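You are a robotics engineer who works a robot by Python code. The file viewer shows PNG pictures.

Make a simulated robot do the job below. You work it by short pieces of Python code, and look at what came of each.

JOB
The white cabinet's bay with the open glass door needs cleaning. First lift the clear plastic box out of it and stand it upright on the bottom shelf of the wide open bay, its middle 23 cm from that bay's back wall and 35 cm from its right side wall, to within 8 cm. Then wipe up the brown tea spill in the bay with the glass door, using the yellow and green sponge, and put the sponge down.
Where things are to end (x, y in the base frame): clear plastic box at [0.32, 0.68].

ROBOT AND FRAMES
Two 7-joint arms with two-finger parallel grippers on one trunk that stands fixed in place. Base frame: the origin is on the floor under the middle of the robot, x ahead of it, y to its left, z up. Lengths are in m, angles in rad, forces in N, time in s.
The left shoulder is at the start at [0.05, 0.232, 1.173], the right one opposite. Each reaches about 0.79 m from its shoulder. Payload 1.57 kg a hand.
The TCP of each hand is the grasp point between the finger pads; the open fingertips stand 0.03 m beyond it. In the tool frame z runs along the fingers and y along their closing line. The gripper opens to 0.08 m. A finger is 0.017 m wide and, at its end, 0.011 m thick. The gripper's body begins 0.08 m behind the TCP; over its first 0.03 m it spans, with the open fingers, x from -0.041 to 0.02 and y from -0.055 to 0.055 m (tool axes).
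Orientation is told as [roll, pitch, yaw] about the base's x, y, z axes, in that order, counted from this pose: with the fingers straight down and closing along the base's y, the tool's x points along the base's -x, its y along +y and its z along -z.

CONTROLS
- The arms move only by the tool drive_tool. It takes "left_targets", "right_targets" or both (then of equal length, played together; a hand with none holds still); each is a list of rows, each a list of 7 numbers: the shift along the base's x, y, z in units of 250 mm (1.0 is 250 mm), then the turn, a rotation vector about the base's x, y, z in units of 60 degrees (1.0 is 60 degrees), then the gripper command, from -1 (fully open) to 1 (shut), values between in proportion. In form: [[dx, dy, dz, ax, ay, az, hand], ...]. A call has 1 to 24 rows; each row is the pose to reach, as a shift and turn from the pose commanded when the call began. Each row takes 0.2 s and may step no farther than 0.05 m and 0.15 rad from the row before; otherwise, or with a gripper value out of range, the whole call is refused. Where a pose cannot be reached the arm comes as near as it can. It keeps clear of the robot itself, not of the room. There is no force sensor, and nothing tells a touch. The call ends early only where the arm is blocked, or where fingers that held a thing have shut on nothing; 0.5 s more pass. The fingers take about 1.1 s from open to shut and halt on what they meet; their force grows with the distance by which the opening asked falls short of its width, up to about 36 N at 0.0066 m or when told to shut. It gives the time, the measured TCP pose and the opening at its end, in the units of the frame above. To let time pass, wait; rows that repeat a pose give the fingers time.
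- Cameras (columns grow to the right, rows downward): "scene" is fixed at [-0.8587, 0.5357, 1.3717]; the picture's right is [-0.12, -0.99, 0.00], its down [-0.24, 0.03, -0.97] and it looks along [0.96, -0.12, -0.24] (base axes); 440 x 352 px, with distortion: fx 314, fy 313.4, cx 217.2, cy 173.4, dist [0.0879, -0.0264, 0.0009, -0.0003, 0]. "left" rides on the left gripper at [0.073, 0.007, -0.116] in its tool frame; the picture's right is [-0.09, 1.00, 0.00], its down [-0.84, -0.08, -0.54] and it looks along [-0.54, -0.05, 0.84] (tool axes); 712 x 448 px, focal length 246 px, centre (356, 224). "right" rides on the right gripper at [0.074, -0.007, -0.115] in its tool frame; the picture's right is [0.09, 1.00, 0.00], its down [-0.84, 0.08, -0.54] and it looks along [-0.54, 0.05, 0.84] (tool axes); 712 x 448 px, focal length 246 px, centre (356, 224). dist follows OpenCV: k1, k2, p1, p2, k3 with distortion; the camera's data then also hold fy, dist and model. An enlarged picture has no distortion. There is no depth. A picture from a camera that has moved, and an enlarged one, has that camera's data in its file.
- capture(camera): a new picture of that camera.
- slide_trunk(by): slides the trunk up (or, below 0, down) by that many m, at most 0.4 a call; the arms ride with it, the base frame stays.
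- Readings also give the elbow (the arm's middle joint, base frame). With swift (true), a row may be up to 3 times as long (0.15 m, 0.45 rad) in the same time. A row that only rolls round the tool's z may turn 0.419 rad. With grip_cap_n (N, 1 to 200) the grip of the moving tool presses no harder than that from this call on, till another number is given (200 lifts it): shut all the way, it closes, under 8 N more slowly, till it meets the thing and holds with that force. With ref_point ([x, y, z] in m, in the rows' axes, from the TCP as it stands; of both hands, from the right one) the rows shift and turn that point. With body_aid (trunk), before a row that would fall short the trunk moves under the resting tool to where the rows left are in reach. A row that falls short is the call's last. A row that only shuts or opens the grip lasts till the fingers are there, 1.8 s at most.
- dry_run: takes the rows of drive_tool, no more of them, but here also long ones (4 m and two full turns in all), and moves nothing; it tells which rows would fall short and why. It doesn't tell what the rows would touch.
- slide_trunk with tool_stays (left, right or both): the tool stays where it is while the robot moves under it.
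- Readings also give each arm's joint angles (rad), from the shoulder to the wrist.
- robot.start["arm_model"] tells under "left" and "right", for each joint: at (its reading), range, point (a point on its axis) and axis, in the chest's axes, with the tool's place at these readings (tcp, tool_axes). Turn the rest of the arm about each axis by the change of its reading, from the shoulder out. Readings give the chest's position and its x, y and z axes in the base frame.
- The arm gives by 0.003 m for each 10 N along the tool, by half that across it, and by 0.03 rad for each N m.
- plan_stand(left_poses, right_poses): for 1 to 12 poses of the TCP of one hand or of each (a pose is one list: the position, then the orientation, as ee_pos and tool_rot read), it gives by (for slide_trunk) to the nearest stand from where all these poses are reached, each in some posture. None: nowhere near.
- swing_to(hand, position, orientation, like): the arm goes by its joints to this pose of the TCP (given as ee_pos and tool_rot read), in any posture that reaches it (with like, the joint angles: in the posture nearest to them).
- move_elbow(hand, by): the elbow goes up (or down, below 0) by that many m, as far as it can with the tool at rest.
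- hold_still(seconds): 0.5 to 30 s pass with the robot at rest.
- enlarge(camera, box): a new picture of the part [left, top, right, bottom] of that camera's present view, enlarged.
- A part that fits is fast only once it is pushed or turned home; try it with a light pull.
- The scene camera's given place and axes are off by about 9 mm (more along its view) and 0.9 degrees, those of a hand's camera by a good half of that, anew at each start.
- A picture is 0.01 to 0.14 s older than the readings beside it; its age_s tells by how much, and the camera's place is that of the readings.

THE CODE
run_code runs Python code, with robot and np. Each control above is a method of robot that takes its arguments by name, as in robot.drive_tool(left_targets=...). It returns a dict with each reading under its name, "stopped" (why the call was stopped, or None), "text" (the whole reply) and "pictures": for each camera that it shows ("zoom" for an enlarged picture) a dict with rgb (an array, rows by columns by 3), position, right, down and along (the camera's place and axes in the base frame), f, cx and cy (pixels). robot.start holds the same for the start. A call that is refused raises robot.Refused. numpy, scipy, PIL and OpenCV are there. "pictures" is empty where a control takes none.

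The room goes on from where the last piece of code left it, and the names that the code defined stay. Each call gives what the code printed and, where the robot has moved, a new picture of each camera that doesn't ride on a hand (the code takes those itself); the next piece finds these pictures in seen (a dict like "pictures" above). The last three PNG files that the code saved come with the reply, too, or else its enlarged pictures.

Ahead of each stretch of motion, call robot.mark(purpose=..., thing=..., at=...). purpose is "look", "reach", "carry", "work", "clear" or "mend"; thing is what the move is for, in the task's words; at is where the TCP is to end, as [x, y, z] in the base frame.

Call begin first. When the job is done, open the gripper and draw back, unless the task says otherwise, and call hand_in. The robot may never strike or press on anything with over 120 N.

Request:
begin()

```text
The code runs in /workdir/runs/start0.
t: 0.0
left_ee_pos: [0.2779, 0.3017, 1.2194]
left_tool_rot: [0.0, 0.0, 0.002]
left_opening: 0.08
left_joint angles: [0.126, 2.267, 0.461, 1.983, 2.456, -1.728, 0.614]
left_elbow: [0.0422, 0.4505, 1.3699]
right_ee_pos: [0.3017, -0.2964, 1.2329]
right_tool_rot: [0.0, 0.0, 0.001]
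right_opening: 0.08
right_joint angles: [0.096, 2.438, 0.377, 1.873, -0.602, 1.656, -2.662]
right_elbow: [0.0482, -0.417, 1.401]
trunk travel left (down, up): [-0.342, 0.101]
chest position: [0.0007, 0.001, 1.1732]
chest axes: [[1.0, 0.0004, 0.0], [-0.0004, 1.0, 0.0], [0.0, 0.0, 1.0]]
at 0 s; pictures: scene
```

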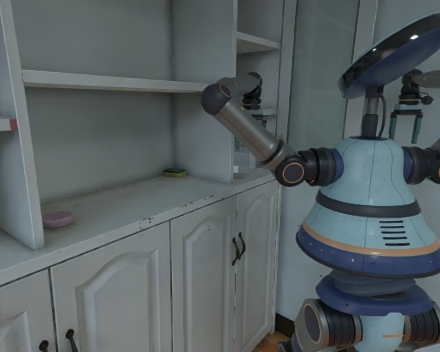

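```python
from PIL import Image
import json
def save(p,name):
    Image.fromarray(np.asarray(p['rgb']).astype(np.uint8)).save(name)
def info(p):
    return {k:(np.round(v,4).tolist() if not isinstance(v,str) else v) for k,v in p.items() if k!='rgb'}
print(robot.start.keys())
print(robot.start['arm_model'])
P0={}
for c in ['left','right']:
    r=robot.capture(camera=c); P0[c]=r['pictures'][c]; save(P0[c],c+'0.png'); print(info(P0[c]))
r=robot.enlarge(camera='scene',box=[150,60,310,200]); save(r['pictures']['zoom'],'z.png'); print(info(r['pictures']['zoom']), r['pictures']['zoom']['rgb'].shape)
print(info(robot.start['pictures']['scene']))
```

```text
dict_keys(['stopped', 'text', 't', 'left_ee_pos', 'left_tool_rot', 'left_opening', 'left_joint angles', 'left_elbow', 'right_ee_pos', 'right_tool_rot', 'right_opening', 'right_joint angles', 'right_elbow', 'trunk travel left (down, up)', 'chest position', 'chest axes', 'pictures', 'arm_model'])
{'left': {'at': [0.12566, 2.26753, 0.46024, 1.98339, 2.45498, -1.72805, 0.6147], 'range': [[-1.15192, 2.96706], [-0.40143, 2.56563], [-2.56563, 2.56563], [0.03491, 2.51327], [-2.86234, 2.86234], [-2.00713, 2.00713], [-3.00197, 3.00197]], 'point': [[0.05, 0.1677, 0.0], [0.05, 0.2321, 0.0], [0.0429, 0.2999, 0.0562], [0.0433, 0.4523, 0.1965], [0.1222, 0.4122, 0.2261], [0.2787, 0.302, 0.2566], [0.2787, 0.3019, 0.2016]], 'axis': [[0.0, -1.0, 0.0], [0.9921, 0.0, 0.1253], [0.0804, -0.767, -0.6366], [0.5268, 0.5749, -0.6261], [-0.8074, 0.5687, -0.1572], [-0.5758, -0.8176, 0.0], [-0.0004, 0.0003, 1.0]], 'slides': [False, False, False, False, False, False, False], 'tcp': [0.2788, 0.3019, 0.0466], 'tool_axes': [[-1.0, -0.0011, -0.0004], [-0.0011, 1.0, -0.0003], [0.0004, -0.0003, -1.0]]}, 'right': {'at': [0.09512, 2.43822, 0.37664, 1.87221, -0.60127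, 1.65597, -2.66198], 'range': [[-1.15192, 2.96706], [-0.40143, 2.56563], [-2.56563, 2.56563], [0.03491, 2.51327], [-2.86234, 2.86234], [-2.00713, 2.00713], [-3.00197, 3.00197]], 'point': [[0.05, -0.1677, 0.0], [0.05, -0.2321, 0.0], [0.0436, -0.2892, 0.0671], [0.0467, -0.4169, 0.2301], [0.1313, -0.3857, 0.2543], [0.3026, -0.2966, 0.2708], [0.3026, -0.2966, 0.2158]], 'axis': [[0.0, -1.0, 0.0], [-0.9955, 0.0, -0.0951], [-0.0725, -0.6468, 0.7592], [-0.4233, 0.7092, 0.5637], [0.8839, 0.4599, 0.0851], [-0.4616, 0.8871, 0.0001], [0.0, 0.0001, -1.0]], 'slides': [False, False, False, False, False, False, False], 'tcp': [0.3026, -0.2965, 0.0608], 'tool_axes': [[-1.0, -0.0001, 0.0], [-0.0001, 1.0, 0.0001], [0.0, 0.0001, -1.0]]}}
{'position': [0.2043, 0.3092, 1.3354], 'right': [0.0899, 0.996, 0.0001], 'down': [0.837, -0.0756, 0.542], 'along': [0.5398, -0.0486, -0.8404], 'f': 245.5, 'cx': 356.0, 'cy': 224.0, 'age_s': 0.041}
{'position': [0.2278, -0.3035, 1.3489], 'right': [-0.0928, 0.9957, 0.0006], 'down': [0.8354, 0.0775, 0.5442], 'along': [0.5418, 0.0511, -0.839], 'f': 245.5, 'cx': 356.0, 'cy': 224.0, 'age_s': 0.048}
{'position': [-0.8587, 0.5357, 1.3717], 'right': [-0.1232, -0.9924, 0.0], 'down': [-0.2363, 0.0293, -0.9712], 'along': [0.9638, -0.1196, -0.2381], 'f': 791.8, 'cx': 188.2, 'cy': 283.6, 'age_s': 0.102} (351, 440, 3)
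{'position': [-0.8587, 0.5357, 1.3717], 'right': [-0.1232, -0.9924, 0.0], 'down': [-0.2363, 0.0293, -0.9712], 'along': [0.9638, -0.1196, -0.2381], 'f': 314.0, 'cx': 217.2, 'cy': 173.4, 'fy': 313.4, 'dist': [0.0879, -0.0264, 0.0009, -0.0003, 0.0], 'model': 'radial', 'age_s': 0.102}
at 0 s; pictures: left0.png, right0.png, z.png
```

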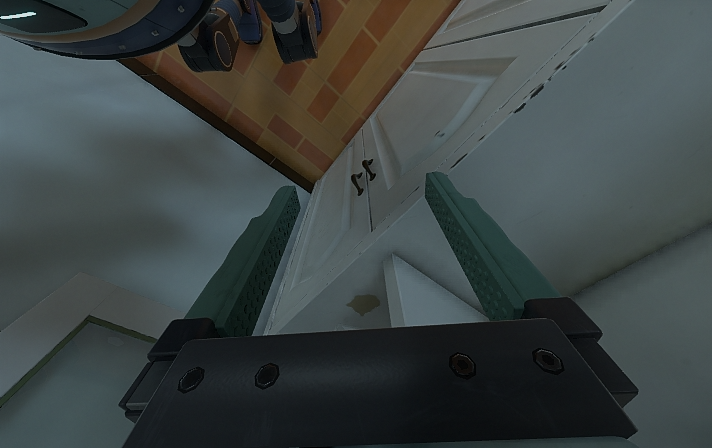

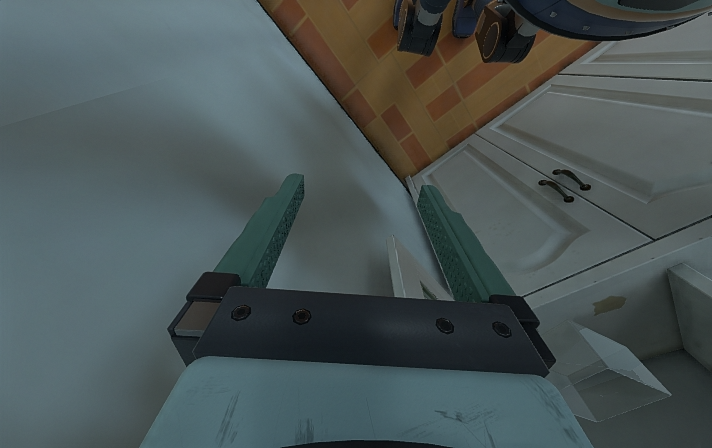

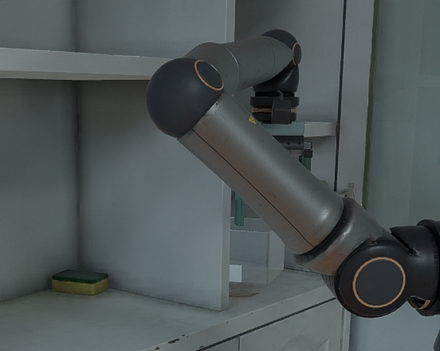

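```python
Z={}
def zoom(cam,box,name,scale=None):
    r=robot.enlarge(camera=cam,box=box); p=r['pictures']['zoom']; Z[name]=p
    im=Image.fromarray(np.asarray(p['rgb']).astype(np.uint8))
    a=np.asarray(im).astype(float); lo,hi=np.percentile(a,0.5),np.percentile(a,99.8)
    a=np.clip((a-lo)/(hi-lo),0,1)**0.85*255
    im=Image.fromarray(a.astype(np.uint8))
    if scale: im=im.resize((im.width*scale,im.height*scale),Image.LANCZOS)
    im.save(name+'.png'); print(name,p['rgb'].shape,info(p)); return p
zoom('right',[500,250,712,448],'r1');
zoom('left',[270,220,490,350],'l1');
zoom('scene',[220,125,295,190],'s1',2);
```

```text
r1 (448, 712, 3) {'position': [0.2278, -0.3035, 1.3489], 'right': [-0.0928, 0.9957, 0.0006], 'down': [0.8354, 0.0775, 0.5442], 'along': [0.5418, 0.0511, -0.839], 'f': 555.5, 'cx': -93.5, 'cy': -58.8, 'age_s': 0.048}
l1 (448, 712, 3) {'position': [0.2043, 0.3092, 1.3354], 'right': [0.0899, 0.996, 0.0001], 'down': [0.837, -0.0756, 0.542], 'along': [0.5398, -0.0486, -0.8404], 'f': 794.5, 'cx': 278.3, 'cy': 26.6, 'age_s': 0.041}
s1 (351, 440, 3) {'position': [-0.8587, 0.5357, 1.3717], 'right': [-0.1232, -0.9924, 0.0], 'down': [-0.2363, 0.0293, -0.9712], 'along': [0.9638, -0.1196, -0.2381], 'f': 1694.5, 'cx': 3.6, 'cy': 261.0, 'age_s': 0.102}
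at 0 s; pictures: r1.png, l1.png, s1.png
```

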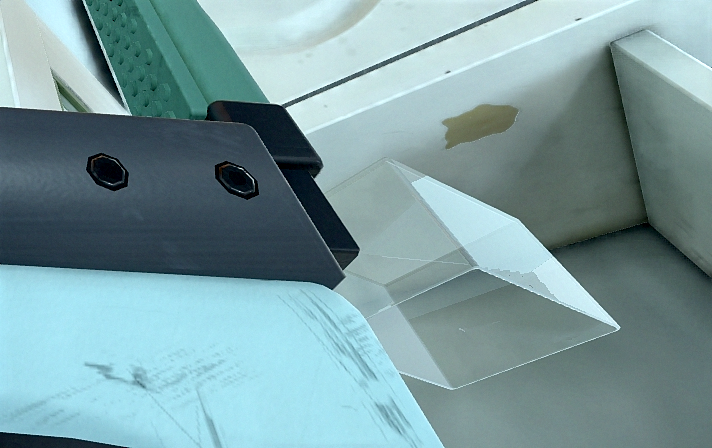

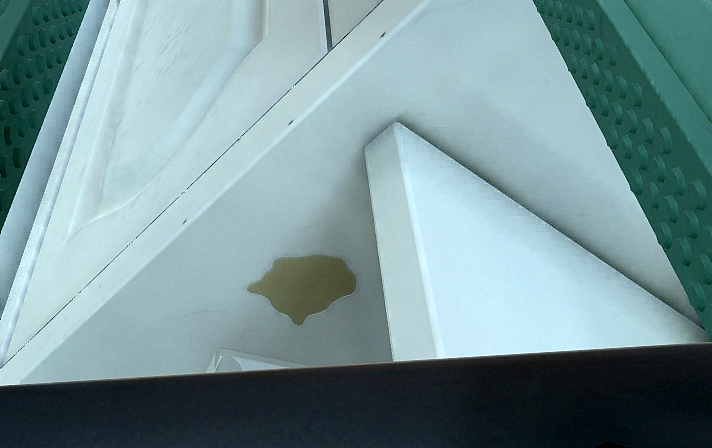

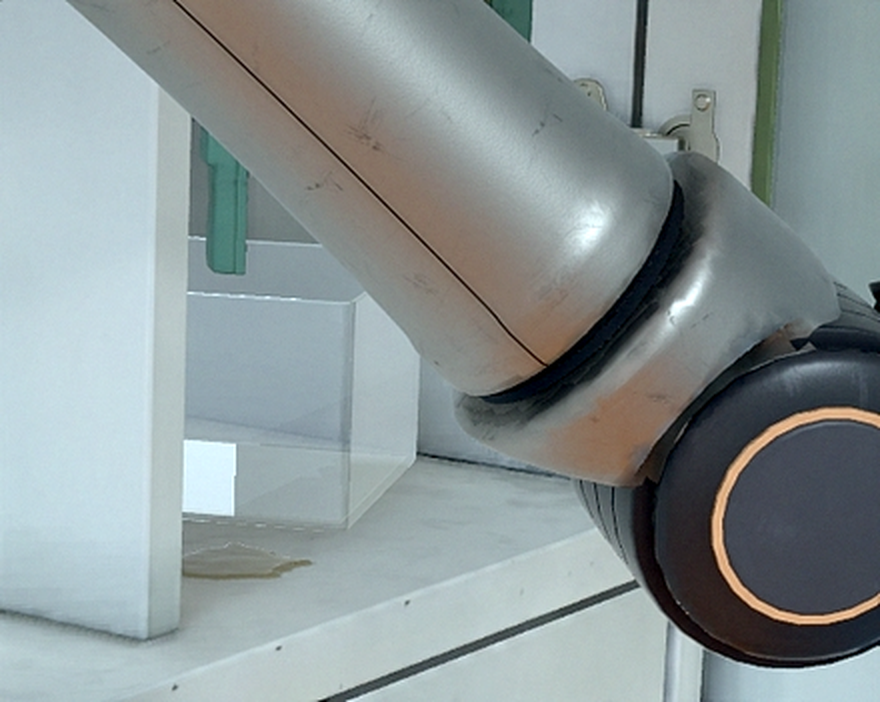

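```python
import cv2
def ray(p,u,v):
    if 'dist' in p:
        K=np.array([[p['f'],0,p['cx']],[0,p['fy'],p['cy']],[0,0,1]])
        x,y=cv2.undistortPoints(np.array([[[u,v]]],float),K,np.array(p['dist']))[0,0]
    else:
        x,y=(u-p['cx'])/p['f'],(v-p['cy'])/p['f']
    d=np.array(p['along'])+x*np.array(p['right'])+y*np.array(p['down'])
    return np.array(p['position'],float),d/np.linalg.norm(d)
def tri(*rs):
    A=np.zeros((3,3));b=np.zeros(3)
    for o,d in rs:
        M=np.eye(3)-np.outer(d,d);A+=M;b+=M@o
    X=np.linalg.solve(A,b)
    return np.round(X,4),[round(float(np.linalg.norm(np.cross(X-o,d))),4) for o,d in rs]
def onz(r,z):
    o,d=r; return o+d*(z-o[2])/d[2]
def proj(p,X):
    X=np.array(X,float)-np.array(p['position'])
    z=X@np.array(p['along']); x=X@np.array(p['right'])/z; y=X@np.array(p['down'])/z
    if 'dist' in p:
        k=p['dist']; r2=x*x+y*y; s=1+k[0]*r2+k[1]*r2*r2; x*=s;y*=s
    return np.array([p['cx']+p['f']*x,p['cy']+p['f']*y])
r1,l1,s1=Z['r1'],Z['l1'],Z['s1']
print('div front-left corner',tri(ray(l1,397,122),ray(r1,647,29),ray(s1,146/2,640/2)))
print('div front-right corner',tri(ray(l1,365,147),ray(r1,610,43),ray(s1,179/2,630/2)))
print('spill tip',tri(ray(l1,247,289),ray(r1,443,122),ray(s1,313/2,562/2)))
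print('spill tip2',tri(ray(l1,299,325),ray(r1,446,149)))
print('box corner',tri(ray(l1,217,349),ray(r1,387,158),ray(s1,347/2,529/2)))
print('box top corner',tri(ray(r1,477,268),ray(s1,352/2,302/2)))
print('mark',tri(ray(l1,291,123),ray(r1,579,19),ray(s1,278/2,648/2)))
print('mark2',tri(ray(l1,185,221),ray(r1,448,72),ray(s1,407/2,603/2)))
zoom('scene',[150,150,210,198],'s2',2);
zoom('scene',[0,0,300,270],'s3',2);
zoom('scene',[200,0,440,200],'s4',2);
```

```text
div front-left corner (array([0.4778, 0.3311, 1.0006]), [0.0181, 0.0047, 0.0215])
div front-right corner (array([0.4957, 0.3141, 0.9993]), [0.0176, 0.0053, 0.0214])
spill tip (array([0.6052, 0.2354, 0.9989]), [0.0191, 0.0057, 0.0234])
spill tip2 (array([0.6565, 0.282 , 0.996 ]), [0.0025, 0.0025])
box corner (array([0.6583, 0.2089, 1.0014]), [0.0201, 0.0059, 0.0247])
box top corner (array([0.6435, 0.1928, 1.109 ]), [0.0095, 0.0095])
mark (array([0.4781, 0.2754, 0.9945]), [0.0171, 0.0054, 0.0211])
mark2 (array([0.5475, 0.2054, 0.9934]), [0.0179, 0.0065, 0.0228])
s2 (351, 440, 3) {'position': [-0.8587, 0.5357, 1.3717], 'right': [-0.1232, -0.9924, 0.0], 'down': [-0.2363, 0.0293, -0.9712], 'along': [0.9638, -0.1196, -0.2381], 'f': 2291.2, 'cx': 490.2, 'cy': 171.2, 'age_s': 0.102}
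s3 (351, 440, 3) {'position': [-0.8587, 0.5357, 1.3717], 'right': [-0.1232, -0.9924, 0.0], 'down': [-0.2363, 0.0293, -0.9712], 'along': [0.9638, -0.1196, -0.2381], 'f': 415.4, 'cx': 291.5, 'cy': 224.2, 'age_s': 0.102}
s4 (351, 440, 3) {'position': [-0.8587, 0.5357, 1.3717], 'right': [-0.1232, -0.9924, 0.0], 'down': [-0.2363, 0.0293, -0.9712], 'along': [0.9638, -0.1196, -0.2381], 'f': 560.2, 'cx': 46.7, 'cy': 303.2, 'age_s': 0.102}
at 0 s; pictures: s2.png, s3.png, s4.png
```

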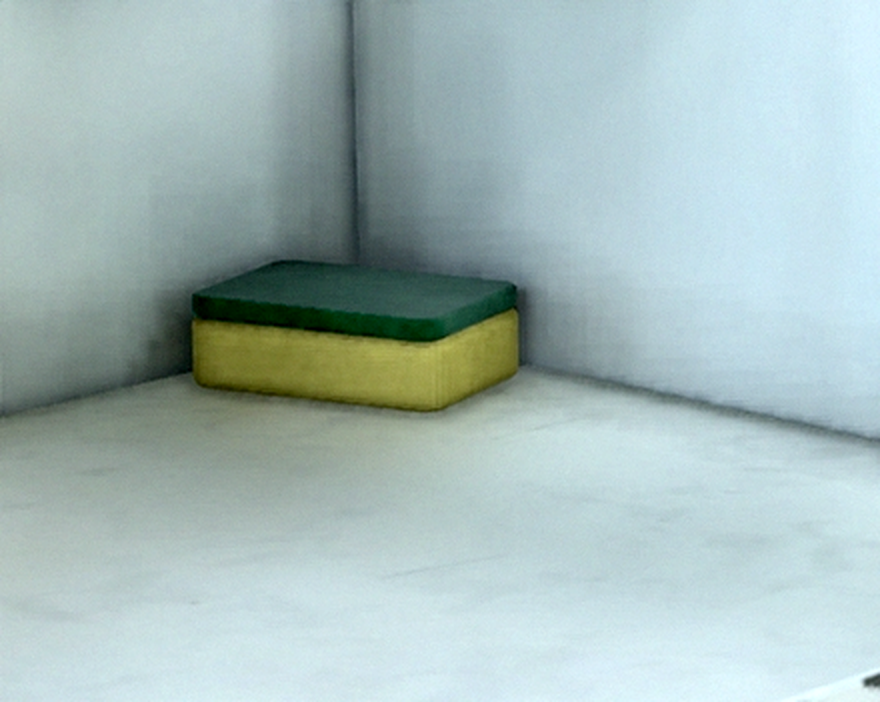

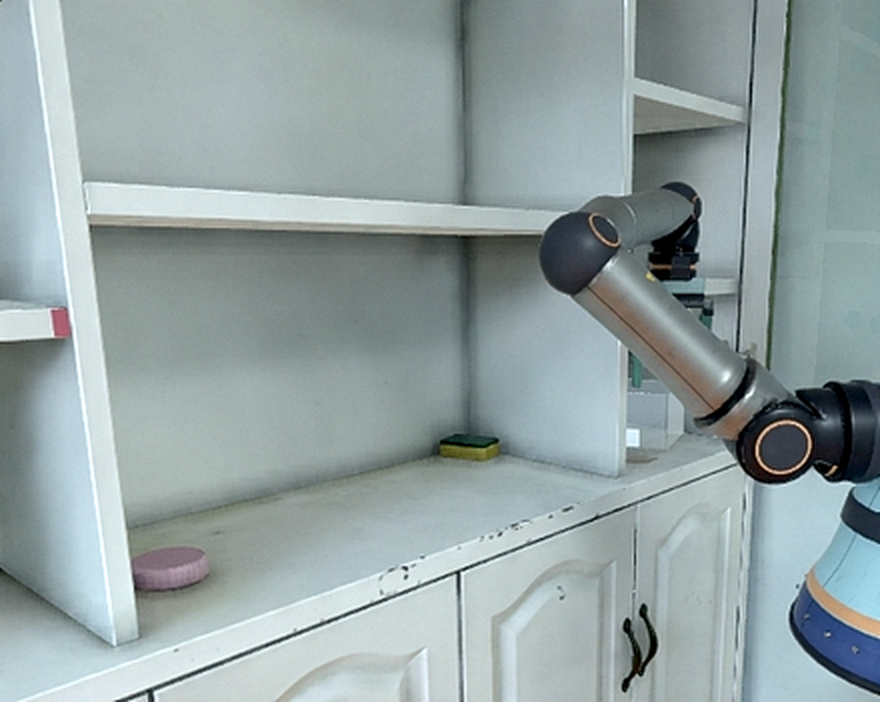

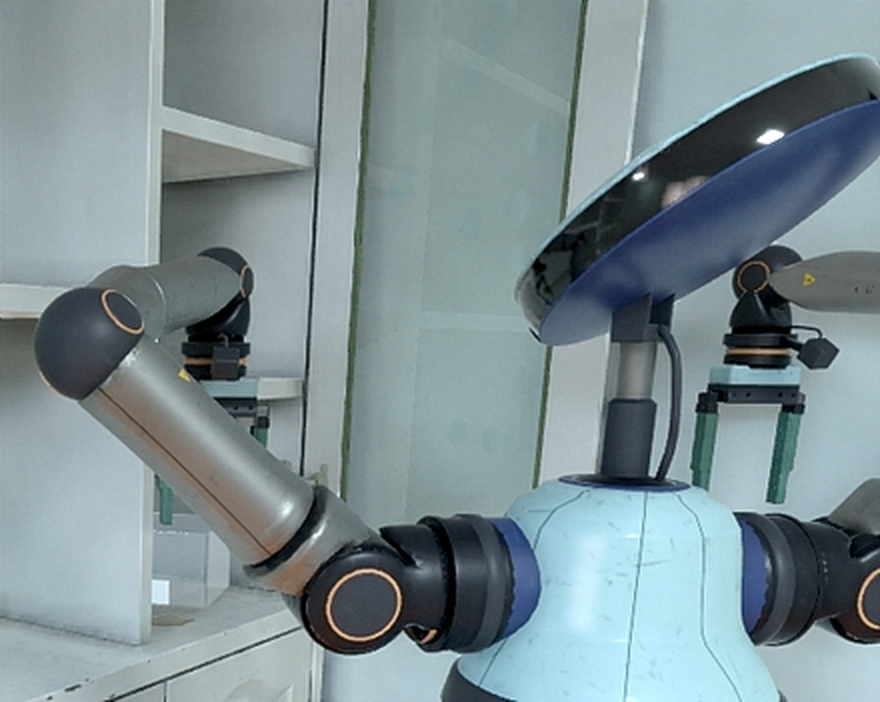

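```python
print('div front-left corner',tri(ray(l1,397,122),ray(r1,647,29)))
print('div front-right corner',tri(ray(l1,365,147),ray(r1,610,43)))
print('spill tip',tri(ray(l1,247,289),ray(r1,443,122)))
print('box corner',tri(ray(l1,217,349),ray(r1,387,158)))
print('mark',tri(ray(l1,291,123),ray(r1,579,19)))
sc=robot.start['pictures']['scene']
zoom('scene',[375,90,440,150],'s5',2);
zoom('scene',[225,100,285,155],'s6',2);
for n,c in [('s5',[0.3017,-0.2964,1.2329]),('s6',[0.2779,0.3017,1.2194])]:
    for s in (1,-1):
        print(n,s,2*proj(Z[n],np.array(c)+[-0.0085,s*0.04,-0.03]),2*proj(Z[n],np.array(c)+[-0.0085,s*0.051,-0.03]))
for n,c in [('right',[0.3017,-0.2964,1.2329]),('left',[0.2779,0.3017,1.2194])]:
    for s in (1,-1):
        print(n,s,proj(P0[n],np.array(c)+[-0.0085,s*0.04,-0.03]),proj(P0[n],np.array(c)+[-0.0085,s*0.051,-0.03]))
zoom('left',[250,150,470,250],'l2');
```

```text
div front-left corner (array([0.4871, 0.3487, 0.9973]), [0.0017, 0.0017])
div front-right corner (array([0.5049, 0.3308, 0.9966]), [0.0013, 0.0013])
spill tip (array([0.6165, 0.2517, 0.997 ]), [0.0023, 0.0023])
box corner (array([0.6711, 0.2252, 1.    ]), [0.0028, 0.0028])
mark (array([0.4856, 0.2907, 0.9931]), [0.0021, 0.0021])
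s5 (351, 440, 3) {'position': [-0.8587, 0.5357, 1.3717], 'right': [-0.1232, -0.9924, 0.0], 'down': [-0.2363, 0.0293, -0.9712], 'along': [0.9638, -0.1196, -0.2381], 'f': 1869.0, 'cx': -871.7, 'cy': 486.1, 'age_s': 0.102}
s6 (351, 440, 3) {'position': [-0.8587, 0.5357, 1.3717], 'right': [-0.1232, -0.9924, 0.0], 'down': [-0.2363, 0.0293, -0.9712], 'along': [0.9638, -0.1196, -0.2381], 'f': 2007.7, 'cx': -20.8, 'cy': 468.0, 'age_s': 0.102}
s5 1 [190.45179354 577.53186796] [159.69045185 578.08302197]
s5 -1 [412.23003898 573.55824514] [442.46030644 573.01660644]
s6 1 [144.72873872 604.69425457] [106.90965804 605.43894565]
s6 -1 [417.20361295 599.32898381] [454.3188281  598.59815247]
right 1 [418.38116097 191.58843872] [434.87512607 193.00243532]
right -1 [294.85500129 180.99877338] [277.36283811 179.49920313]
left 1 [416.02844105 181.42270089] [433.50658721 179.96552178]
left -1 [292.42499042 191.72770486] [275.8972968  193.10564332]
l2 (448, 712, 3) {'position': [0.2043, 0.3092, 1.3354], 'right': [0.0899, 0.996, 0.0001], 'down': [0.837, -0.0756, 0.542], 'along': [0.5398, -0.0486, -0.8404], 'f': 794.5, 'cx': 343.1, 'cy': 301.7, 'age_s': 0.041}
at 0 s; pictures: s5.png, s6.png, l2.png
```

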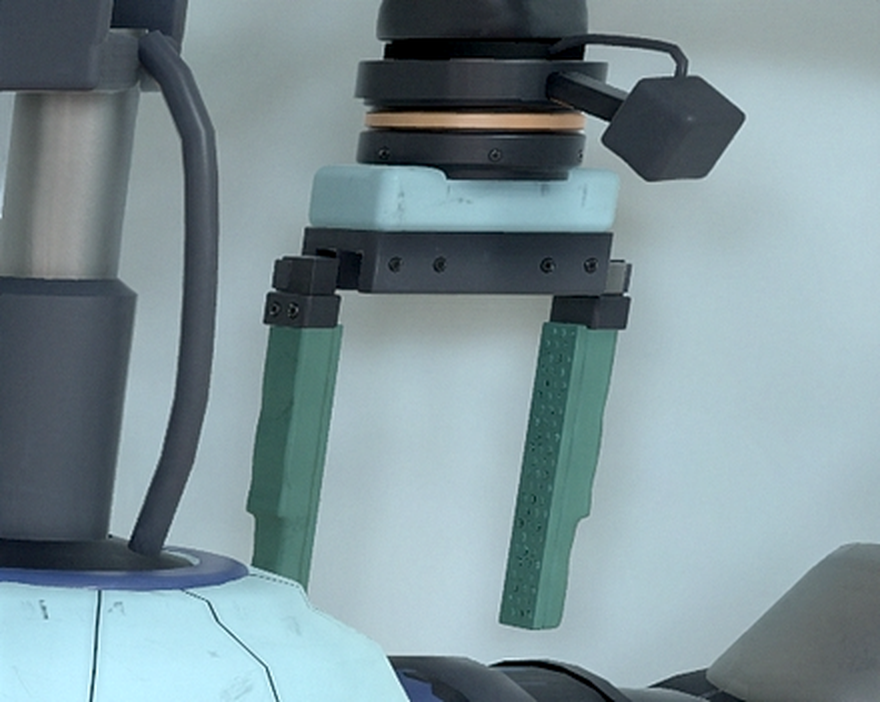

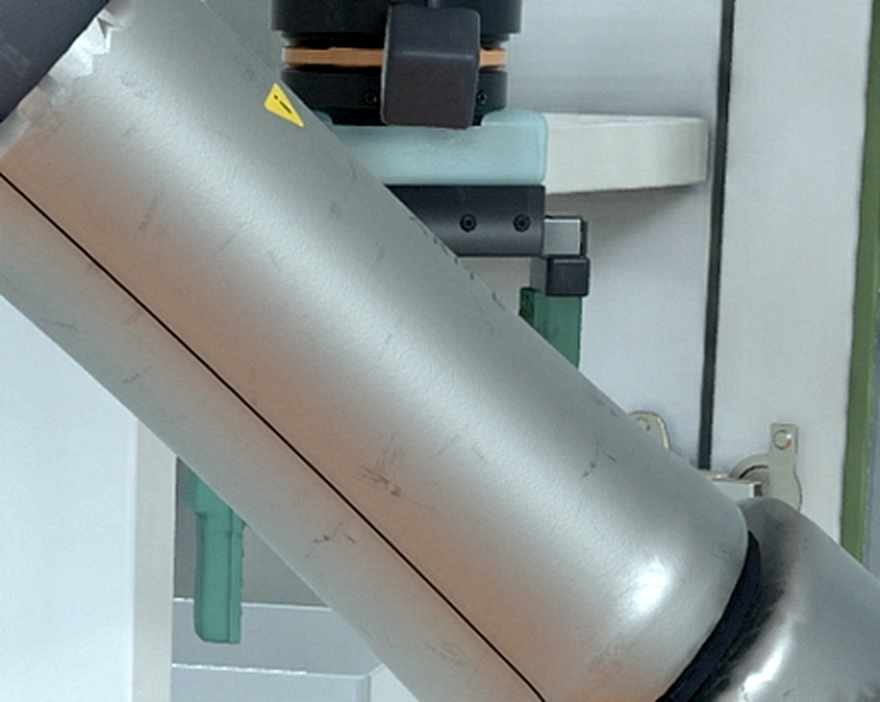

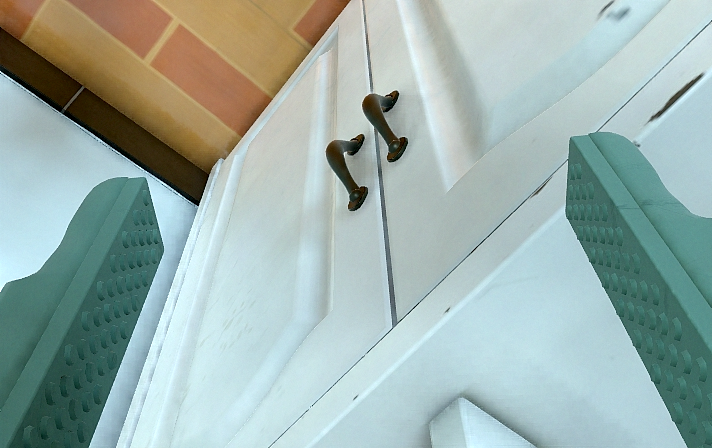

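```python
from scipy.spatial.transform import Rotation as Rot
from scipy.optimize import least_squares
CAL={'scene':np.zeros(6),'left':np.zeros(6),'right':np.zeros(6)}
def fix(p,cam,c=None):
    c=CAL[cam] if c is None else c
    R=np.array([p['right'],p['down'],p['along']],float).T
    q=dict(p); q['position']=np.array(p['position'])+R@c[:3]
    R2=R@Rot.from_rotvec(c[3:]).as_matrix()
    q['right'],q['down'],q['along']=R2.T
    return q
l2=Z['l2']
pts={ # name: list of (cam,pic,u,v)
'dfl':[('left',l1,397,122),('right',r1,647,29),('scene',s1,73,320)],
'dfr':[('left',l1,365,147),('right',r1,610,43),('scene',s1,89.5,315)],
'tip':[('left',l1,247,289),('right',r1,443,122),('scene',s1,156.5,281)],
'tip2':[('left',l1,299,325),('right',r1,446,149)],
'bc':[('left',l1,217,349),('right',r1,387,158),('scene',s1,173.5,264.5)],
'btc':[('right',r1,477,268),('scene',s1,176,151)],
'm1':[('left',l1,291,123),('right',r1,579,19),('scene',s1,139,324)],
'm2':[('left',l1,185,221),('right',r1,448,72),('scene',s1,203.5,301.5)],
'h1t':[('left',l2,397,149),('right',P0['right'],586,187),('scene',Z['s3'],626/2,625/2)],
'h2t':[('left',l2,357,198),('right',P0['right'],569,199),('scene',Z['s3'],643/2,609/2)],
'h1b':[('left',l2,389,101),('right',P0['right'],557,172),('scene',Z['s3'],625/2,685/2)],
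}
known=[('scene',Z['s6'],118,320.5,[0.2779-0.0085,0.3017+0.041,1.2194-0.03],0.0015),
('scene',Z['s5'],264,314,[0.3017-0.0085,-0.2964-0.041,1.2329-0.03],0.0015),
('left',l2,571,137,[0.2779-0.0085,0.3017+0.041,1.2194-0.03],0.002),
('left',l2,146,178,[0.2779-0.0085,0.3017-0.041,1.2194-0.03],0.002),
('right',P0['right'],421,185,[0.3017-0.0085,-0.2964+0.041,1.2329-0.03],0.002),
('right',P0['right'],304,175,[0.3017-0.0085,-0.2964-0.041,1.2329-0.03],0.002)]
flat=['dfl','dfr','tip','tip2']
def BA():
    names=list(pts); cams=list(CAL)
    X0=[tri(*[ray(fix(p,c),u,v) for c,p,u,v in pts[n]])[0] for n in names]
    x0=np.concatenate([CAL[c] for c in cams]+X0)
    def res(x):
        C={c:x[6*i:6*i+6] for i,c in enumerate(cams)}; X=x[18:].reshape(-1,3); r=[]
        for c in cams:
            s=1 if c=='scene' else 0.55
            r+=list(C[c][:3]/(0.006*s))+list(C[c][3:]/(0.011*s))
        for n,Xi in zip(names,X):
            for c,p,u,v in pts[n]:
                o,d=ray(fix(p,c,C[c]),u,v); e=Xi-o; r+=list(np.cross(e/np.linalg.norm(e),d)/max(1.3/p['f'],0.0012))
        for c,p,u,v,Xk,s in known:
            o,d=ray(fix(p,c,C[c]),u,v); r+=list(np.cross(np.array(Xk)-o,d)/s)
        zs=np.array([X[names.index(n),2] for n in flat]); r+=list((zs-zs.mean())/0.001)
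        return np.array(r)
    s=least_squares(res,x0,loss='soft_l1',f_scale=2)
    for i,c in enumerate(cams): CAL[c]=s.x[6*i:6*i+6]; print(c,np.round(CAL[c],4))
    X=dict(zip(names,s.x[18:].reshape(-1,3)))
    for n in names: print(n,np.round(X[n],4),tri(*[ray(fix(p,c),u,v) for c,p,u,v in pts[n]])[1])
    print('cost',s.cost); return X
X=BA()
```

```text
scene [-0.003  -0.0002  0.      0.0087 -0.0203 -0.0114]
left [-0.0039  0.0029  0.0036  0.0005 -0.001   0.0052]
right [-0.003   0.0038 -0.0031 -0.0028 -0.0026 -0.0005]
dfl [0.4892 0.3432 1.0007] [0.0008, 0.0001, 0.0009]
dfr [0.5061 0.3255 1.0003] [0.0004, 0.0006, 0.0003]
tip [0.6176 0.2467 1.0004] [0.0001, 0.0001, 0.0001]
tip2 [0.6569 0.2766 1.0002] [0.0001, 0.0001]
bc [0.6724 0.2202 1.0031] [0.0003, 0.0003, 0.0005]
btc [0.6731 0.2205 1.11  ] [0.0006, 0.0006]
m1 [0.4877 0.2861 0.9966] [0.0004, 0.0004, 0.0001]
m2 [0.5577 0.2161 0.9962] [0.0002, 0.0003, 0.0001]
h1t [0.4461 0.3258 0.7504] [0.0016, 0.0013, 0.0012]
h2t [0.4793 0.2915 0.7622] [0.0011, 0.0005, 0.001]
h1b [0.446  0.3254 0.6374] [0.0022, 0.0026, 0.0016]
cost 9.692273077486837
at 0 s; pictures: none, as the robot has not moved
```

```python
A=np.array([1,1,0])/2**.5; B=np.array([-1,1,0])/2**.5; ZZ=np.array([0,0,1.])
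Rc=np.array([A,B,ZZ]).T
def cab(X): return np.round(Rc.T@np.array(X),4)
def base(c): return Rc@np.array(c,float)
def onpl(r,n,val):
    o,d=r; return o+d*(val-o@n)/(d@n)
def S(n,u,v): return ray(fix(Z[n],'scene'),u/2,v/2)
def Rr(u,v,n='r1'): return ray(fix(Z[n],'right'),u,v)
def Ll(u,v,n='l1'): return ray(fix(Z[n],'left'),u,v)
for n in X: print(n,cab(X[n]))
print('target',cab([0.32,0.68,1]))
print('L shoulder',cab([0.05,0.232,1.173]),'R shoulder',cab([0.05,-0.232,1.173]),'L tcp',cab([0.2779,0.3017,1.2194]),'R',cab([0.3017,-0.2964,1.2329]))
print('back-left corner of glass bay',cab(onz(Rr(648,222),1.0)))
print('back wall', cab(onz(ray(fix(P0['left'],'left'),700,229),1.0)),cab(onz(S('s3',200,510),1.0)),cab(onz(S('s3',400,466),1.0)))
print('left div',cab(onz(S('s3',137,637),1.0)),cab(onz(S('s3',114,645),1.0)))
print('pink',cab(onz(S('s3',170,578),1.0)))
print('sponge bottom',[cab(onz(S('s2',*q),1.0)) for q in [(195,386),(438,412),(520,372)]])
print('div base in s2',cab(onz(S('s2',870,438),1.0)),cab(onz(S('s2',540,367),1.0)),cab(onz(S('s2',10,414),1.0)),cab(onz(S('s2',185,373),1.0)))
print('right wall base',cab(onz(S('s1',420,455),1.0)),cab(onz(S('s1',570,478),1.0)))
print('box bottom',cab(onz(S('s1',347,529),1.0)),cab(onz(S('s1',417,458),1.0)),cab(onz(Rr(520,219),1.0)),cab(onz(Rr(387,158),1.0)))
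print('box top',[cab(onz(Rr(*q),1.11)) for q in [(477,268),(620,327),(452,389),(368,317)]])
print('spill',[cab(onz(Ll(*q),1.0)) for q in [(247,289),(276,259),(320,255),(343,260),(357,280),(352,293),(325,311),(299,325),(272,304)]])
a0=cab(X['dfl'])[0]
print('wide shelf front',[cab(onpl(S('s3',*q),A,a0+0.005)) for q in [(88,182),(90,214),(555,210),(545,231)]])
print('wide shelf back underside',cab(onpl(S('s3',467,237),B,cab(X['dfl'])[1])))
print('glass shelf front',[cab(onpl(S('s6',*q),A,a0+0.005)) for q in [(550,115),(705,118),(705,180),(550,175),(550,193)]])
print('glass shelf2 front',[cab(onpl(S('s4',*q),A,a0+0.005)) for q in [(163,106),(163,129),(314,148),(314,167)]])
zoom('scene',[240,90,300,138],'s7',2);
zoom('right',[340,190,500,320],'r2');
zoom('left',[0,240,260,448],'l3');
```

```text
dfl [ 0.5886 -0.1032  1.0007]
dfr [ 0.588  -0.1277  1.0003]
tip [ 0.6112 -0.2623  1.0004]
tip2 [ 0.6601 -0.2689  1.0002]
bc [ 0.6311 -0.3197  1.0031]
btc [ 0.6319 -0.32    1.11  ]
m1 [ 0.5472 -0.1426  0.9966]
m2 [ 0.5472 -0.2415  0.9962]
h1t [ 0.5458 -0.0851  0.7504]
h2t [ 0.545  -0.1328  0.7622]
h1b [ 0.5455 -0.0853  0.6374]
target [0.7071 0.2546 1.    ]
L shoulder [0.1994 0.1287 1.173 ] R shoulder [-0.1287 -0.1994  1.173 ] L tcp [0.4098 0.0168 1.2194] R [ 0.0037 -0.4229  1.2329]
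back-left corner of glass bay [ 0.9485 -0.1243  1.    ]
back wall [0.9436 0.2553 1.    ] [0.9454 0.4379 1.    ] [0.9286 0.0836 1.    ]
left div [0.5897 0.6797 1.    ] [0.589  0.7014 1.    ]
pink [0.7174 0.5879 1.    ]
sponge bottom [array([ 0.9287, -0.0113,  1.    ]), array([ 0.8407, -0.0395,  1.    ]), array([ 0.8598, -0.0971,  1.    ])]
div base in s2 [ 0.7099 -0.1064  1.    ] [ 0.8597 -0.1067  1.    ] [0.9455 0.054  1.    ] [ 0.9454 -0.0215  1.    ]
right wall base [ 0.7008 -0.4936  1.    ] [ 0.6129 -0.4964  1.    ]
box bottom [ 0.6366 -0.3285  1.    ] [ 0.698  -0.4863  1.    ] [ 0.8499 -0.2343  1.    ] [ 0.6373 -0.319   1.    ]
box top [array([ 0.6302, -0.3202,  1.11  ]), array([ 0.8392, -0.2381,  1.11  ]), array([ 0.9029, -0.3949,  1.11  ]), array([ 0.6655, -0.4169,  1.11  ])]
spill [array([ 0.6114, -0.2625,  1.    ]), array([ 0.6079, -0.2293,  1.    ]), array([ 0.6265, -0.2094,  1.    ]), array([ 0.6404, -0.2037,  1.    ]), array([ 0.6596, -0.2119,  1.    ]), array([ 0.6655, -0.223 ,  1.    ]), array([ 0.664 , -0.2473,  1.    ]), array([ 0.6602, -0.2689,  1.    ]), array([ 0.6329, -0.2638,  1.    ])]
wide shelf front [array([0.5936, 0.6711, 1.4291]), array([0.5936, 0.6728, 1.402 ]), array([0.5936, 0.0478, 1.431 ]), array([0.5936, 0.0696, 1.4012])]
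wide shelf back underside [ 0.9408 -0.1032  1.398 ]
glass shelf front [array([ 0.5936, -0.3773,  1.3258]), array([ 0.5936, -0.4989,  1.3223]), array([ 0.5936, -0.5014,  1.2973]), array([ 0.5936, -0.379 ,  1.3031]), array([ 0.5936, -0.3796,  1.2962])]
glass shelf2 front [array([ 0.5936, -0.1414,  1.6377]), array([ 0.5936, -0.1422,  1.613 ]), array([ 0.5936, -0.5023,  1.6378]), array([ 0.5936, -0.505 ,  1.6131])]
s7 (351, 440, 3) {'position': [-0.8587, 0.5357, 1.3717], 'right': [-0.1232, -0.9924, 0.0], 'down': [-0.2363, 0.0293, -0.9712], 'along': [0.9638, -0.1196, -0.2381], 'f': 2302.7, 'cx': -164.8, 'cy': 609.4, 'age_s': 0.102}
r2 (448, 712, 3) {'position': [0.2278, -0.3035, 1.3489], 'right': [-0.0928, 0.9957, 0.0006], 'down': [0.8354, 0.0775, 0.5442], 'along': [0.5418, 0.0511, -0.839], 'f': 846.0, 'cx': 135.4, 'cy': 117.2, 'age_s': 0.048}
l3 (448, 712, 3) {'position': [0.2043, 0.3092, 1.3354], 'right': [0.0899, 0.996, 0.0001], 'down': [0.837, -0.0756, 0.542], 'along': [0.5398, -0.0486, -0.8404], 'f': 528.8, 'cx': 766.8, 'cy': -34.5, 'age_s': 0.041}
at 0 s; pictures: s7.png, r2.png, l3.png
```

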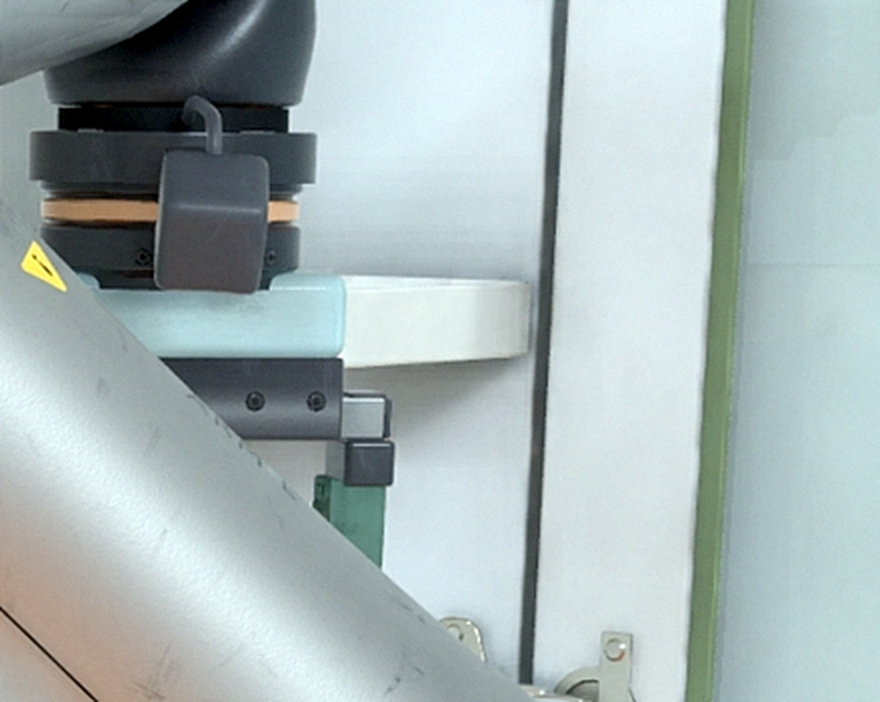

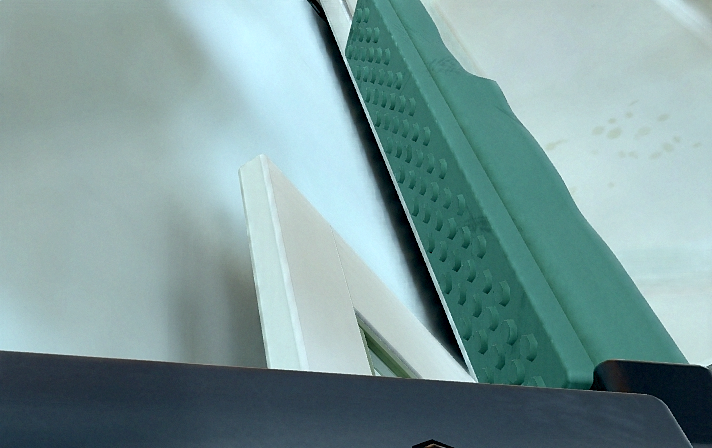

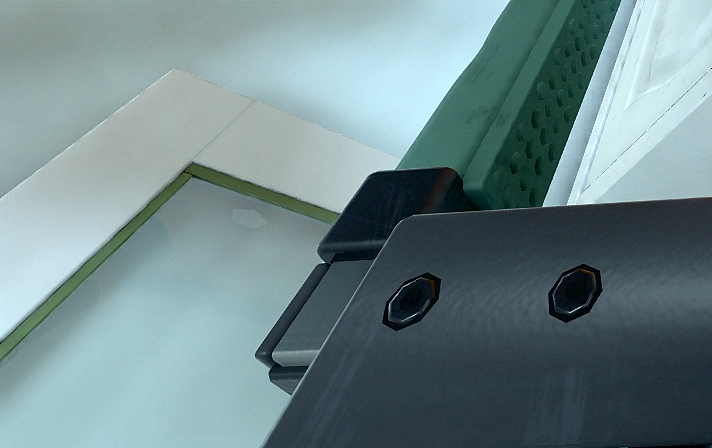

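```python
R0=np.diag([-1.,1,-1])
def Rtool(yaw_c,tilt,roll=0):
    # yaw_c: heading of fingers in cabinet frame (deg), tilt from vertical (deg), roll about the fingers
    return Rot.from_euler('z',yaw_c+45,degrees=True).as_matrix()@Rot.from_euler('y',-tilt,degrees=True).as_matrix()@R0@Rot.from_euler('z',roll,degrees=True).as_matrix()
def rpy(R): return Rot.from_matrix(R@R0.T).as_euler('xyz')
def Rof(r): return Rot.from_euler('xyz',r).as_matrix()@R0
AM=robot.start['arm_model']['left']
def fk(q,chest):
    R=np.eye(3);t=np.zeros(3);P=[]
    for i in range(7):
        p=np.array(AM['point'][i]);ax=np.array(AM['axis'][i]);ax=ax/np.linalg.norm(ax)
        P.append(R@p+t+chest)
        Ri=Rot.from_rotvec(ax*(q[i]-AM['at'][i])).as_matrix()
        t=t+R@(p-Ri@p);R=R@Ri
    return np.array(P),R@np.array(AM['tcp'])+t+chest,R@np.array(AM['tool_axes']).T
state=robot.start
cur=[np.array(state['left_ee_pos']),Rof(state['left_tool_rot'])]
def row(p,R,g,ref=None):
    ref=ref or cur
    return list((np.array(p)-ref[0])/0.25)+list(Rot.from_matrix(R@ref[1].T).as_rotvec()/(np.pi/3))+[g]
print('door',cab(tri(Ll(174,69,'l3'),Rr(262,154,'r2'))[0]),tri(Ll(174,69,'l3'),Rr(262,154,'r2'))[1])
r=robot.dry_run(left_targets=[row(base([0.55,-0.3,1.18]),Rtool(-55,55),0),row(base([0.664,-0.40,1.145]),Rtool(-68.4,62),0),row(base([0.664,-0.40,1.09]),Rtool(-68.4,52),0)])
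print(r)
print(robot.plan_stand(left_poses=[list(base([0.664,-0.40,1.09]))+list(rpy(Rtool(-68.4,52))),list(base([0.89,-0.05,1.025]))+list(rpy(Rtool(-10,50)))]))
zoom('scene',[190,60,330,195],'s8',2);
zoom('right',[540,310,680,430],'r3');
zoom('scene',[270,0,440,352],'s9',2);
```

```text
door [ 0.1786 -0.49    1.0059] [0.0009, 0.0009]
{'stopped': None, 'text': 'left hand would fall short: row 2, 3 (row 2: joint 1, 2 at its end (1 is at the shoulder); short by 0.04 m and 0.07 rad; another posture of the arm reaches the last pose; with body_aid the robot looks for a place from which the rows are in reach)', 'left hand would fall short': 'row 2, 3 (row 2: joint 1, 2 at its end (1 is at the shoulder); short by 0.04 m and 0.07 rad; another posture of the arm reaches the last pose; with body_aid the robot looks for a place from which the rows are in reach)', 'pictures': {}}
{'stopped': None, 'text': 'by: None', 'by': None, 'pictures': {}}
s8 (351, 440, 3) {'position': [-0.8587, 0.5357, 1.3717], 'right': [-0.1232, -0.9924, 0.0], 'down': [-0.2363, 0.0293, -0.9712], 'along': [0.9638, -0.1196, -0.2381], 'f': 821.5, 'cx': 109.4, 'cy': 294.0, 'age_s': 0.102}
r3 (448, 712, 3) {'position': [0.2278, -0.3035, 1.3489], 'right': [-0.0928, 0.9957, 0.0006], 'down': [0.8354, 0.0775, 0.5442], 'along': [0.5418, 0.0511, -0.839], 'f': 916.5, 'cx': -592.3, 'cy': -321.1, 'age_s': 0.048}
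s9 (351, 440, 3) {'position': [-0.8587, 0.5357, 1.3717], 'right': [-0.1232, -0.9924, 0.0], 'down': [-0.2363, 0.0293, -0.9712], 'along': [0.9638, -0.1196, -0.2381], 'f': 320.3, 'cx': 215.1, 'cy': 173.0, 'age_s': 0.102}
at 0 s; pictures: scene, s8.png, r3.png, s9.png
```

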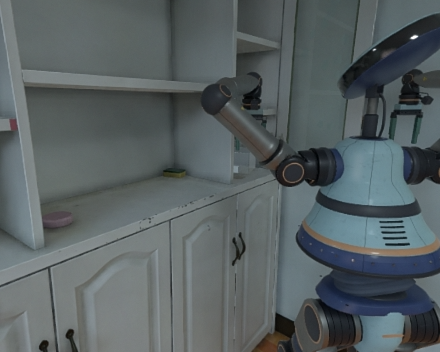

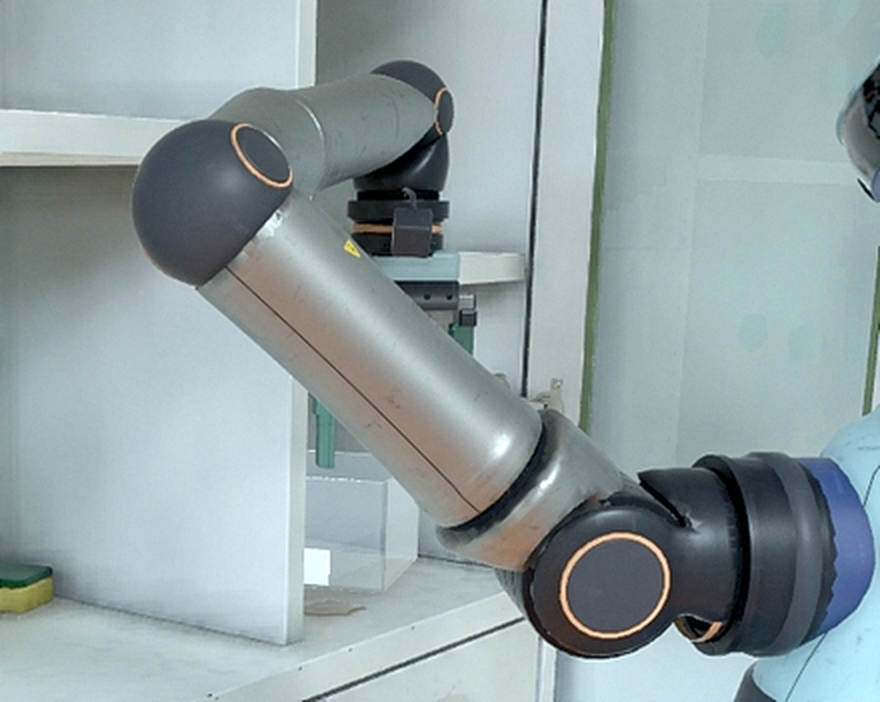

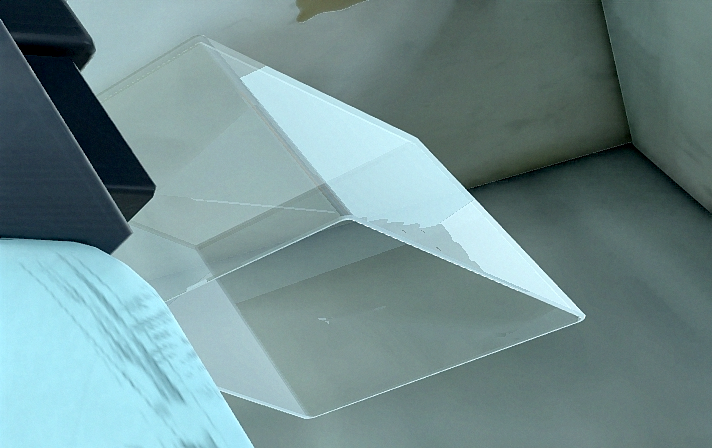

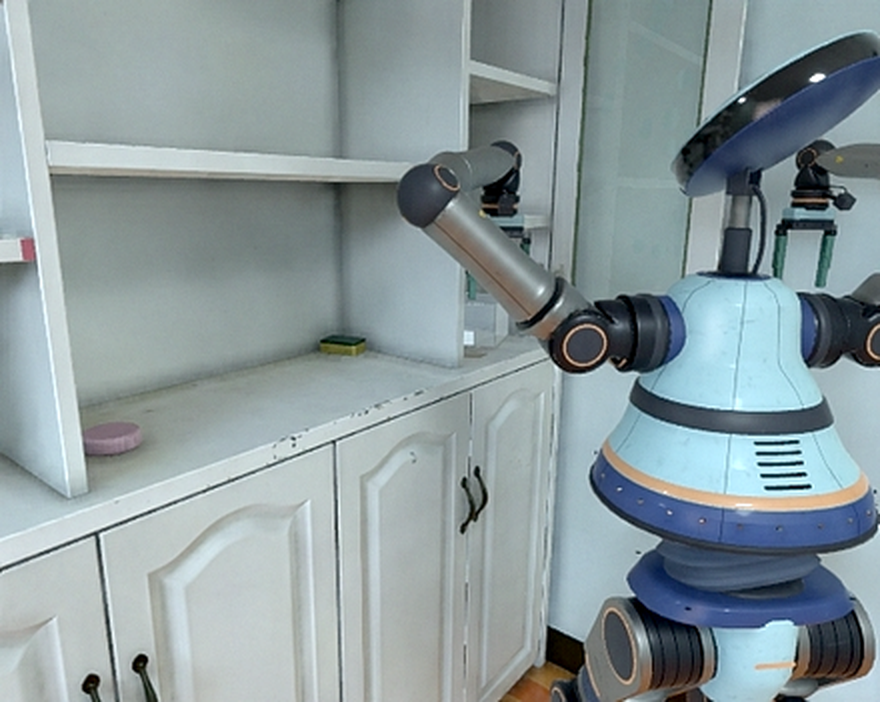

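```python
RNG=np.array(AM['range'])
_pt=np.array(AM['point']);_ax=np.array(AM['axis']);_ax/=np.linalg.norm(_ax,axis=1)[:,None];_at=np.array(AM['at'])
_K=[np.array([[0,-a[2],a[1]],[a[2],0,-a[0]],[-a[1],a[0],0]]) for a in _ax]
def fk(q,chest):
    R=np.eye(3);t=np.array(chest,float);P=[];AX=[]
    for i in range(7):
        P.append(R@_pt[i]+t);AX.append(R@_ax[i]);d=q[i]-_at[i]
        Ri=np.eye(3)+np.sin(d)*_K[i]+(1-np.cos(d))*_K[i]@_K[i]
        t=t+R@(_pt[i]-Ri@_pt[i]);R=R@Ri
    return np.array(P),R@np.array(AM['tcp'])+t,R@np.array(AM['tool_axes']).T,np.array(AX)
def ik(p,R,q,chest,it=60):
    q=np.array(q,float)
    for k in range(it):
        P,t,Rt,AX=fk(q,chest)
        e=np.r_[p-t,0.3*Rot.from_matrix(R@Rt.T).as_rotvec()]
        if np.linalg.norm(e)<1e-5:break
        J=np.r_[np.cross(AX,t-P).T,0.3*AX.T]
        dq=J.T@np.linalg.solve(J@J.T+1e-5*np.eye(6),e); dq*=min(1,0.3/np.abs(dq).max())
        q=np.clip(q+dq,RNG[:,0],RNG[:,1])
    return q,np.linalg.norm(e)
ENV={'counter':([0.546,-0.53,0],[0.96,1.2,1.0]),'back':([0.945,-0.53,1],[0.97,1.2,2.2]),'div':([0.588,-0.128,1],[0.95,-0.103,2.2]),
'rwall':([0.588,-0.53,1],[0.95,-0.495,2.2]),'ldiv':([0.588,0.679,1],[0.95,0.703,2.2]),'gshelf':([0.592,-0.5,1.297],[0.95,-0.128,1.324]),
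'wshelf':([0.592,-0.103,1.399],[0.95,0.68,1.43]),'door':([0.178,-0.52,1.0],[0.59,-0.488,2.2]),'hinge':([0.54,-0.5,1.12],[0.66,-0.47,1.2])}
def sd(Pc,lo,hi):
    c=(np.array(lo)+hi)/2;h=(np.array(hi)-lo)/2;d=np.abs(Pc-c)-h
    return np.linalg.norm(np.maximum(d,0),axis=1)+np.minimum(d.max(1),0)
def handpts(op):
    L=[]
    for s in(1,-1):
        for z in np.linspace(0.03,-0.08,12):
            th=0.011 if z>-0.005 else (0.016 if z>-0.065 else 0.021)
            for x in(-0.0085,0.0085):
                for y in(op/2,op/2+th):L.append(('finger',[x,s*y,z],0))
    for z in(-0.08,-0.1,-0.122):
        for x in(-0.041,-0.01,0.02):
            for y in np.linspace(-0.045,0.045,5):L.append(('body',[x,y,z],0))
    for z in(-0.135,-0.15,-0.18):L.append(('flange',[0,0,z],0.036))
    L.append(('cam',[0.081,0.007,-0.13],0.021))
    return L
def parts(q,chest,op):
    P,t,R,AX=fk(q,chest);L=[]
    for s in np.linspace(0.2,1,8):L.append(('upper',P[1]+(P[3]-P[1])*s,0.047))
    for s in np.linspace(0,1,4):L.append(('fore',P[3]+(P[4]-P[3])*s,0.043))
    for s in np.linspace(0,1,12):L.append(('fore',P[4]+(P[5]-P[4])*s,0.040-0.007*s))
    L+=[(n,t+R@np.array(p),r) for n,p,r in handpts(op)]
    return L
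def clear(L,k=3,env=None):
    Pc=np.array([p for n,p,r in L])@Rc;rr=np.array([r for n,p,r in L]);out=[]
    for e,(lo,hi) in (env or ENV).items():
        d=sd(Pc,lo,hi)-rr;i=d.argmin();out.append((round(float(d[i]),3),e,L[i][0]))
    return sorted(out)[:k]
def family(p,R,chest,n=60,seed=0):
    rg=np.random.default_rng(seed);out=[]
    for i in range(n):
        q,e=ik(p,R,rg.uniform(RNG[:,0],RNG[:,1]),chest,120)
        if e<1e-3:out.append(q)
    return sorted(out,key=lambda q:fk(q,chest)[0][3,2])
chest=np.array(state['chest position'])
for q in family(base([0.664,-0.40,1.09]),Rtool(-68.4,52),chest):
    print(np.round(q,2),cab(fk(q,chest)[0][3]),clear(parts(q,chest,0.04),2))
```

```text
[ 1.28 -0.01  0.12  0.77 -2.86  1.23  2.68] [ 0.4039 -0.0747  1.1072] [(0.044, 'div', 'fore'), (0.045, 'gshelf', 'fore')]
[ 1.28 -0.01  0.12  0.77 -2.86  1.23  2.68] [ 0.4039 -0.0747  1.1072] [(0.044, 'div', 'fore'), (0.045, 'gshelf', 'fore')]
[ 1.28 -0.01  0.12  0.77 -2.86  1.23  2.68] [ 0.4039 -0.0747  1.1072] [(0.044, 'div', 'fore'), (0.045, 'gshelf', 'fore')]
[ 1.28 -0.01  0.12  0.77 -2.86  1.23  2.68] [ 0.4039 -0.0747  1.1072] [(0.044, 'div', 'fore'), (0.045, 'gshelf', 'fore')]
[ 1.28  0.1  -0.15  0.77  0.5  -1.18 -0.36] [ 0.4214 -0.0558  1.1078] [(0.032, 'div', 'fore'), (0.045, 'gshelf', 'fore')]
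[ 1.28 -0.03  0.17  0.77  0.23 -1.23 -0.49] [ 0.4001 -0.0787  1.1079] [(0.045, 'gshelf', 'fore'), (0.046, 'div', 'fore')]
[ 1.3   0.18 -0.38  0.77  0.7  -1.13 -0.27] [ 0.4353 -0.0401  1.1141] [(0.023, 'div', 'fore'), (0.045, 'gshelf', 'fore')]
[ 1.34 -0.17  0.57  0.77 -0.1  -1.24 -0.66] [ 0.3756 -0.1032  1.1219] [(0.045, 'gshelf', 'fore'), (0.052, 'hinge', 'finger')]
[ 1.39 -0.24  0.79  0.77  2.86  1.23  2.4 ] [ 0.3643 -0.1137  1.1351] [(0.045, 'gshelf', 'fore'), (0.052, 'hinge', 'finger')]
[ 1.39 -0.24  0.79  0.77  2.86  1.23  2.4 ] [ 0.3641 -0.1139  1.1353] [(0.045, 'gshelf', 'fore'), (0.052, 'hinge', 'finger')]
[ 1.39 -0.24  0.8   0.77  2.85  1.22  2.39] [ 0.3636 -0.1144  1.1361] [(0.045, 'gshelf', 'fore'), (0.052, 'hinge', 'finger')]
[ 1.39  0.31 -0.79  0.77 -2.11  1.01  2.99] [ 0.455  -0.0164  1.1363] [(0.008, 'div', 'fore'), (0.045, 'gshelf', 'fore')]
[ 1.56 -0.33  1.31  0.77  2.46  1.14  2.21] [ 0.3471 -0.1274  1.1748] [(0.045, 'gshelf', 'fore'), (0.052, 'hinge', 'finger')]
[ 1.76  0.4  -1.87  0.77  1.94 -0.64 -0.11] [0.4635 0.0031 1.2207] [(0.001, 'div', 'fore'), (0.042, 'gshelf', 'fore')]
[ 1.8   0.39 -1.98  0.77  2.06 -0.6  -0.14] [0.4609 0.0015 1.2297] [(0.002, 'div', 'fore'), (0.04, 'gshelf', 'fore')]
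[ 1.81  0.38 -2.02  0.77  2.1  -0.59 -0.15] [4.5990e-01 8.0000e-04 1.2325e+00] [(0.003, 'div', 'fore'), (0.04, 'gshelf', 'fore')]
[ 1.86  0.35 -2.17  0.77  2.28 -0.55 -0.21] [ 0.4552 -0.0029  1.2438] [(0.006, 'div', 'fore'), (0.037, 'gshelf', 'fore')]
[ 1.9   0.33 -2.29  0.77 -0.69  0.52  2.87] [ 0.4502 -0.0072  1.253 ] [(0.009, 'div', 'fore'), (0.035, 'gshelf', 'fore')]
[ 1.91 -0.25  2.33  0.77 -1.48 -0.82 -1.13] [ 0.356  -0.1077  1.257 ] [(0.04, 'gshelf', 'fore'), (0.052, 'hinge', 'finger')]
[ 1.93 -0.23  2.39  0.77 -1.54 -0.79 -1.14] [ 0.3584 -0.1046  1.2611] [(0.039, 'gshelf', 'fore'), (0.052, 'hinge', 'finger')]
[ 1.97  0.25 -2.57  0.77 -0.27  0.47  2.67] [ 0.437  -0.0192  1.2698] [(0.016, 'div', 'fore'), (0.032, 'gshelf', 'fore')]
[ 1.97 -0.18  2.57  0.77 -1.7  -0.73 -1.13] [ 0.3663 -0.0949  1.2712] [(0.038, 'gshelf', 'fore'), (0.052, 'hinge', 'finger')]
at 0 s; pictures: none, as the robot has not moved
```

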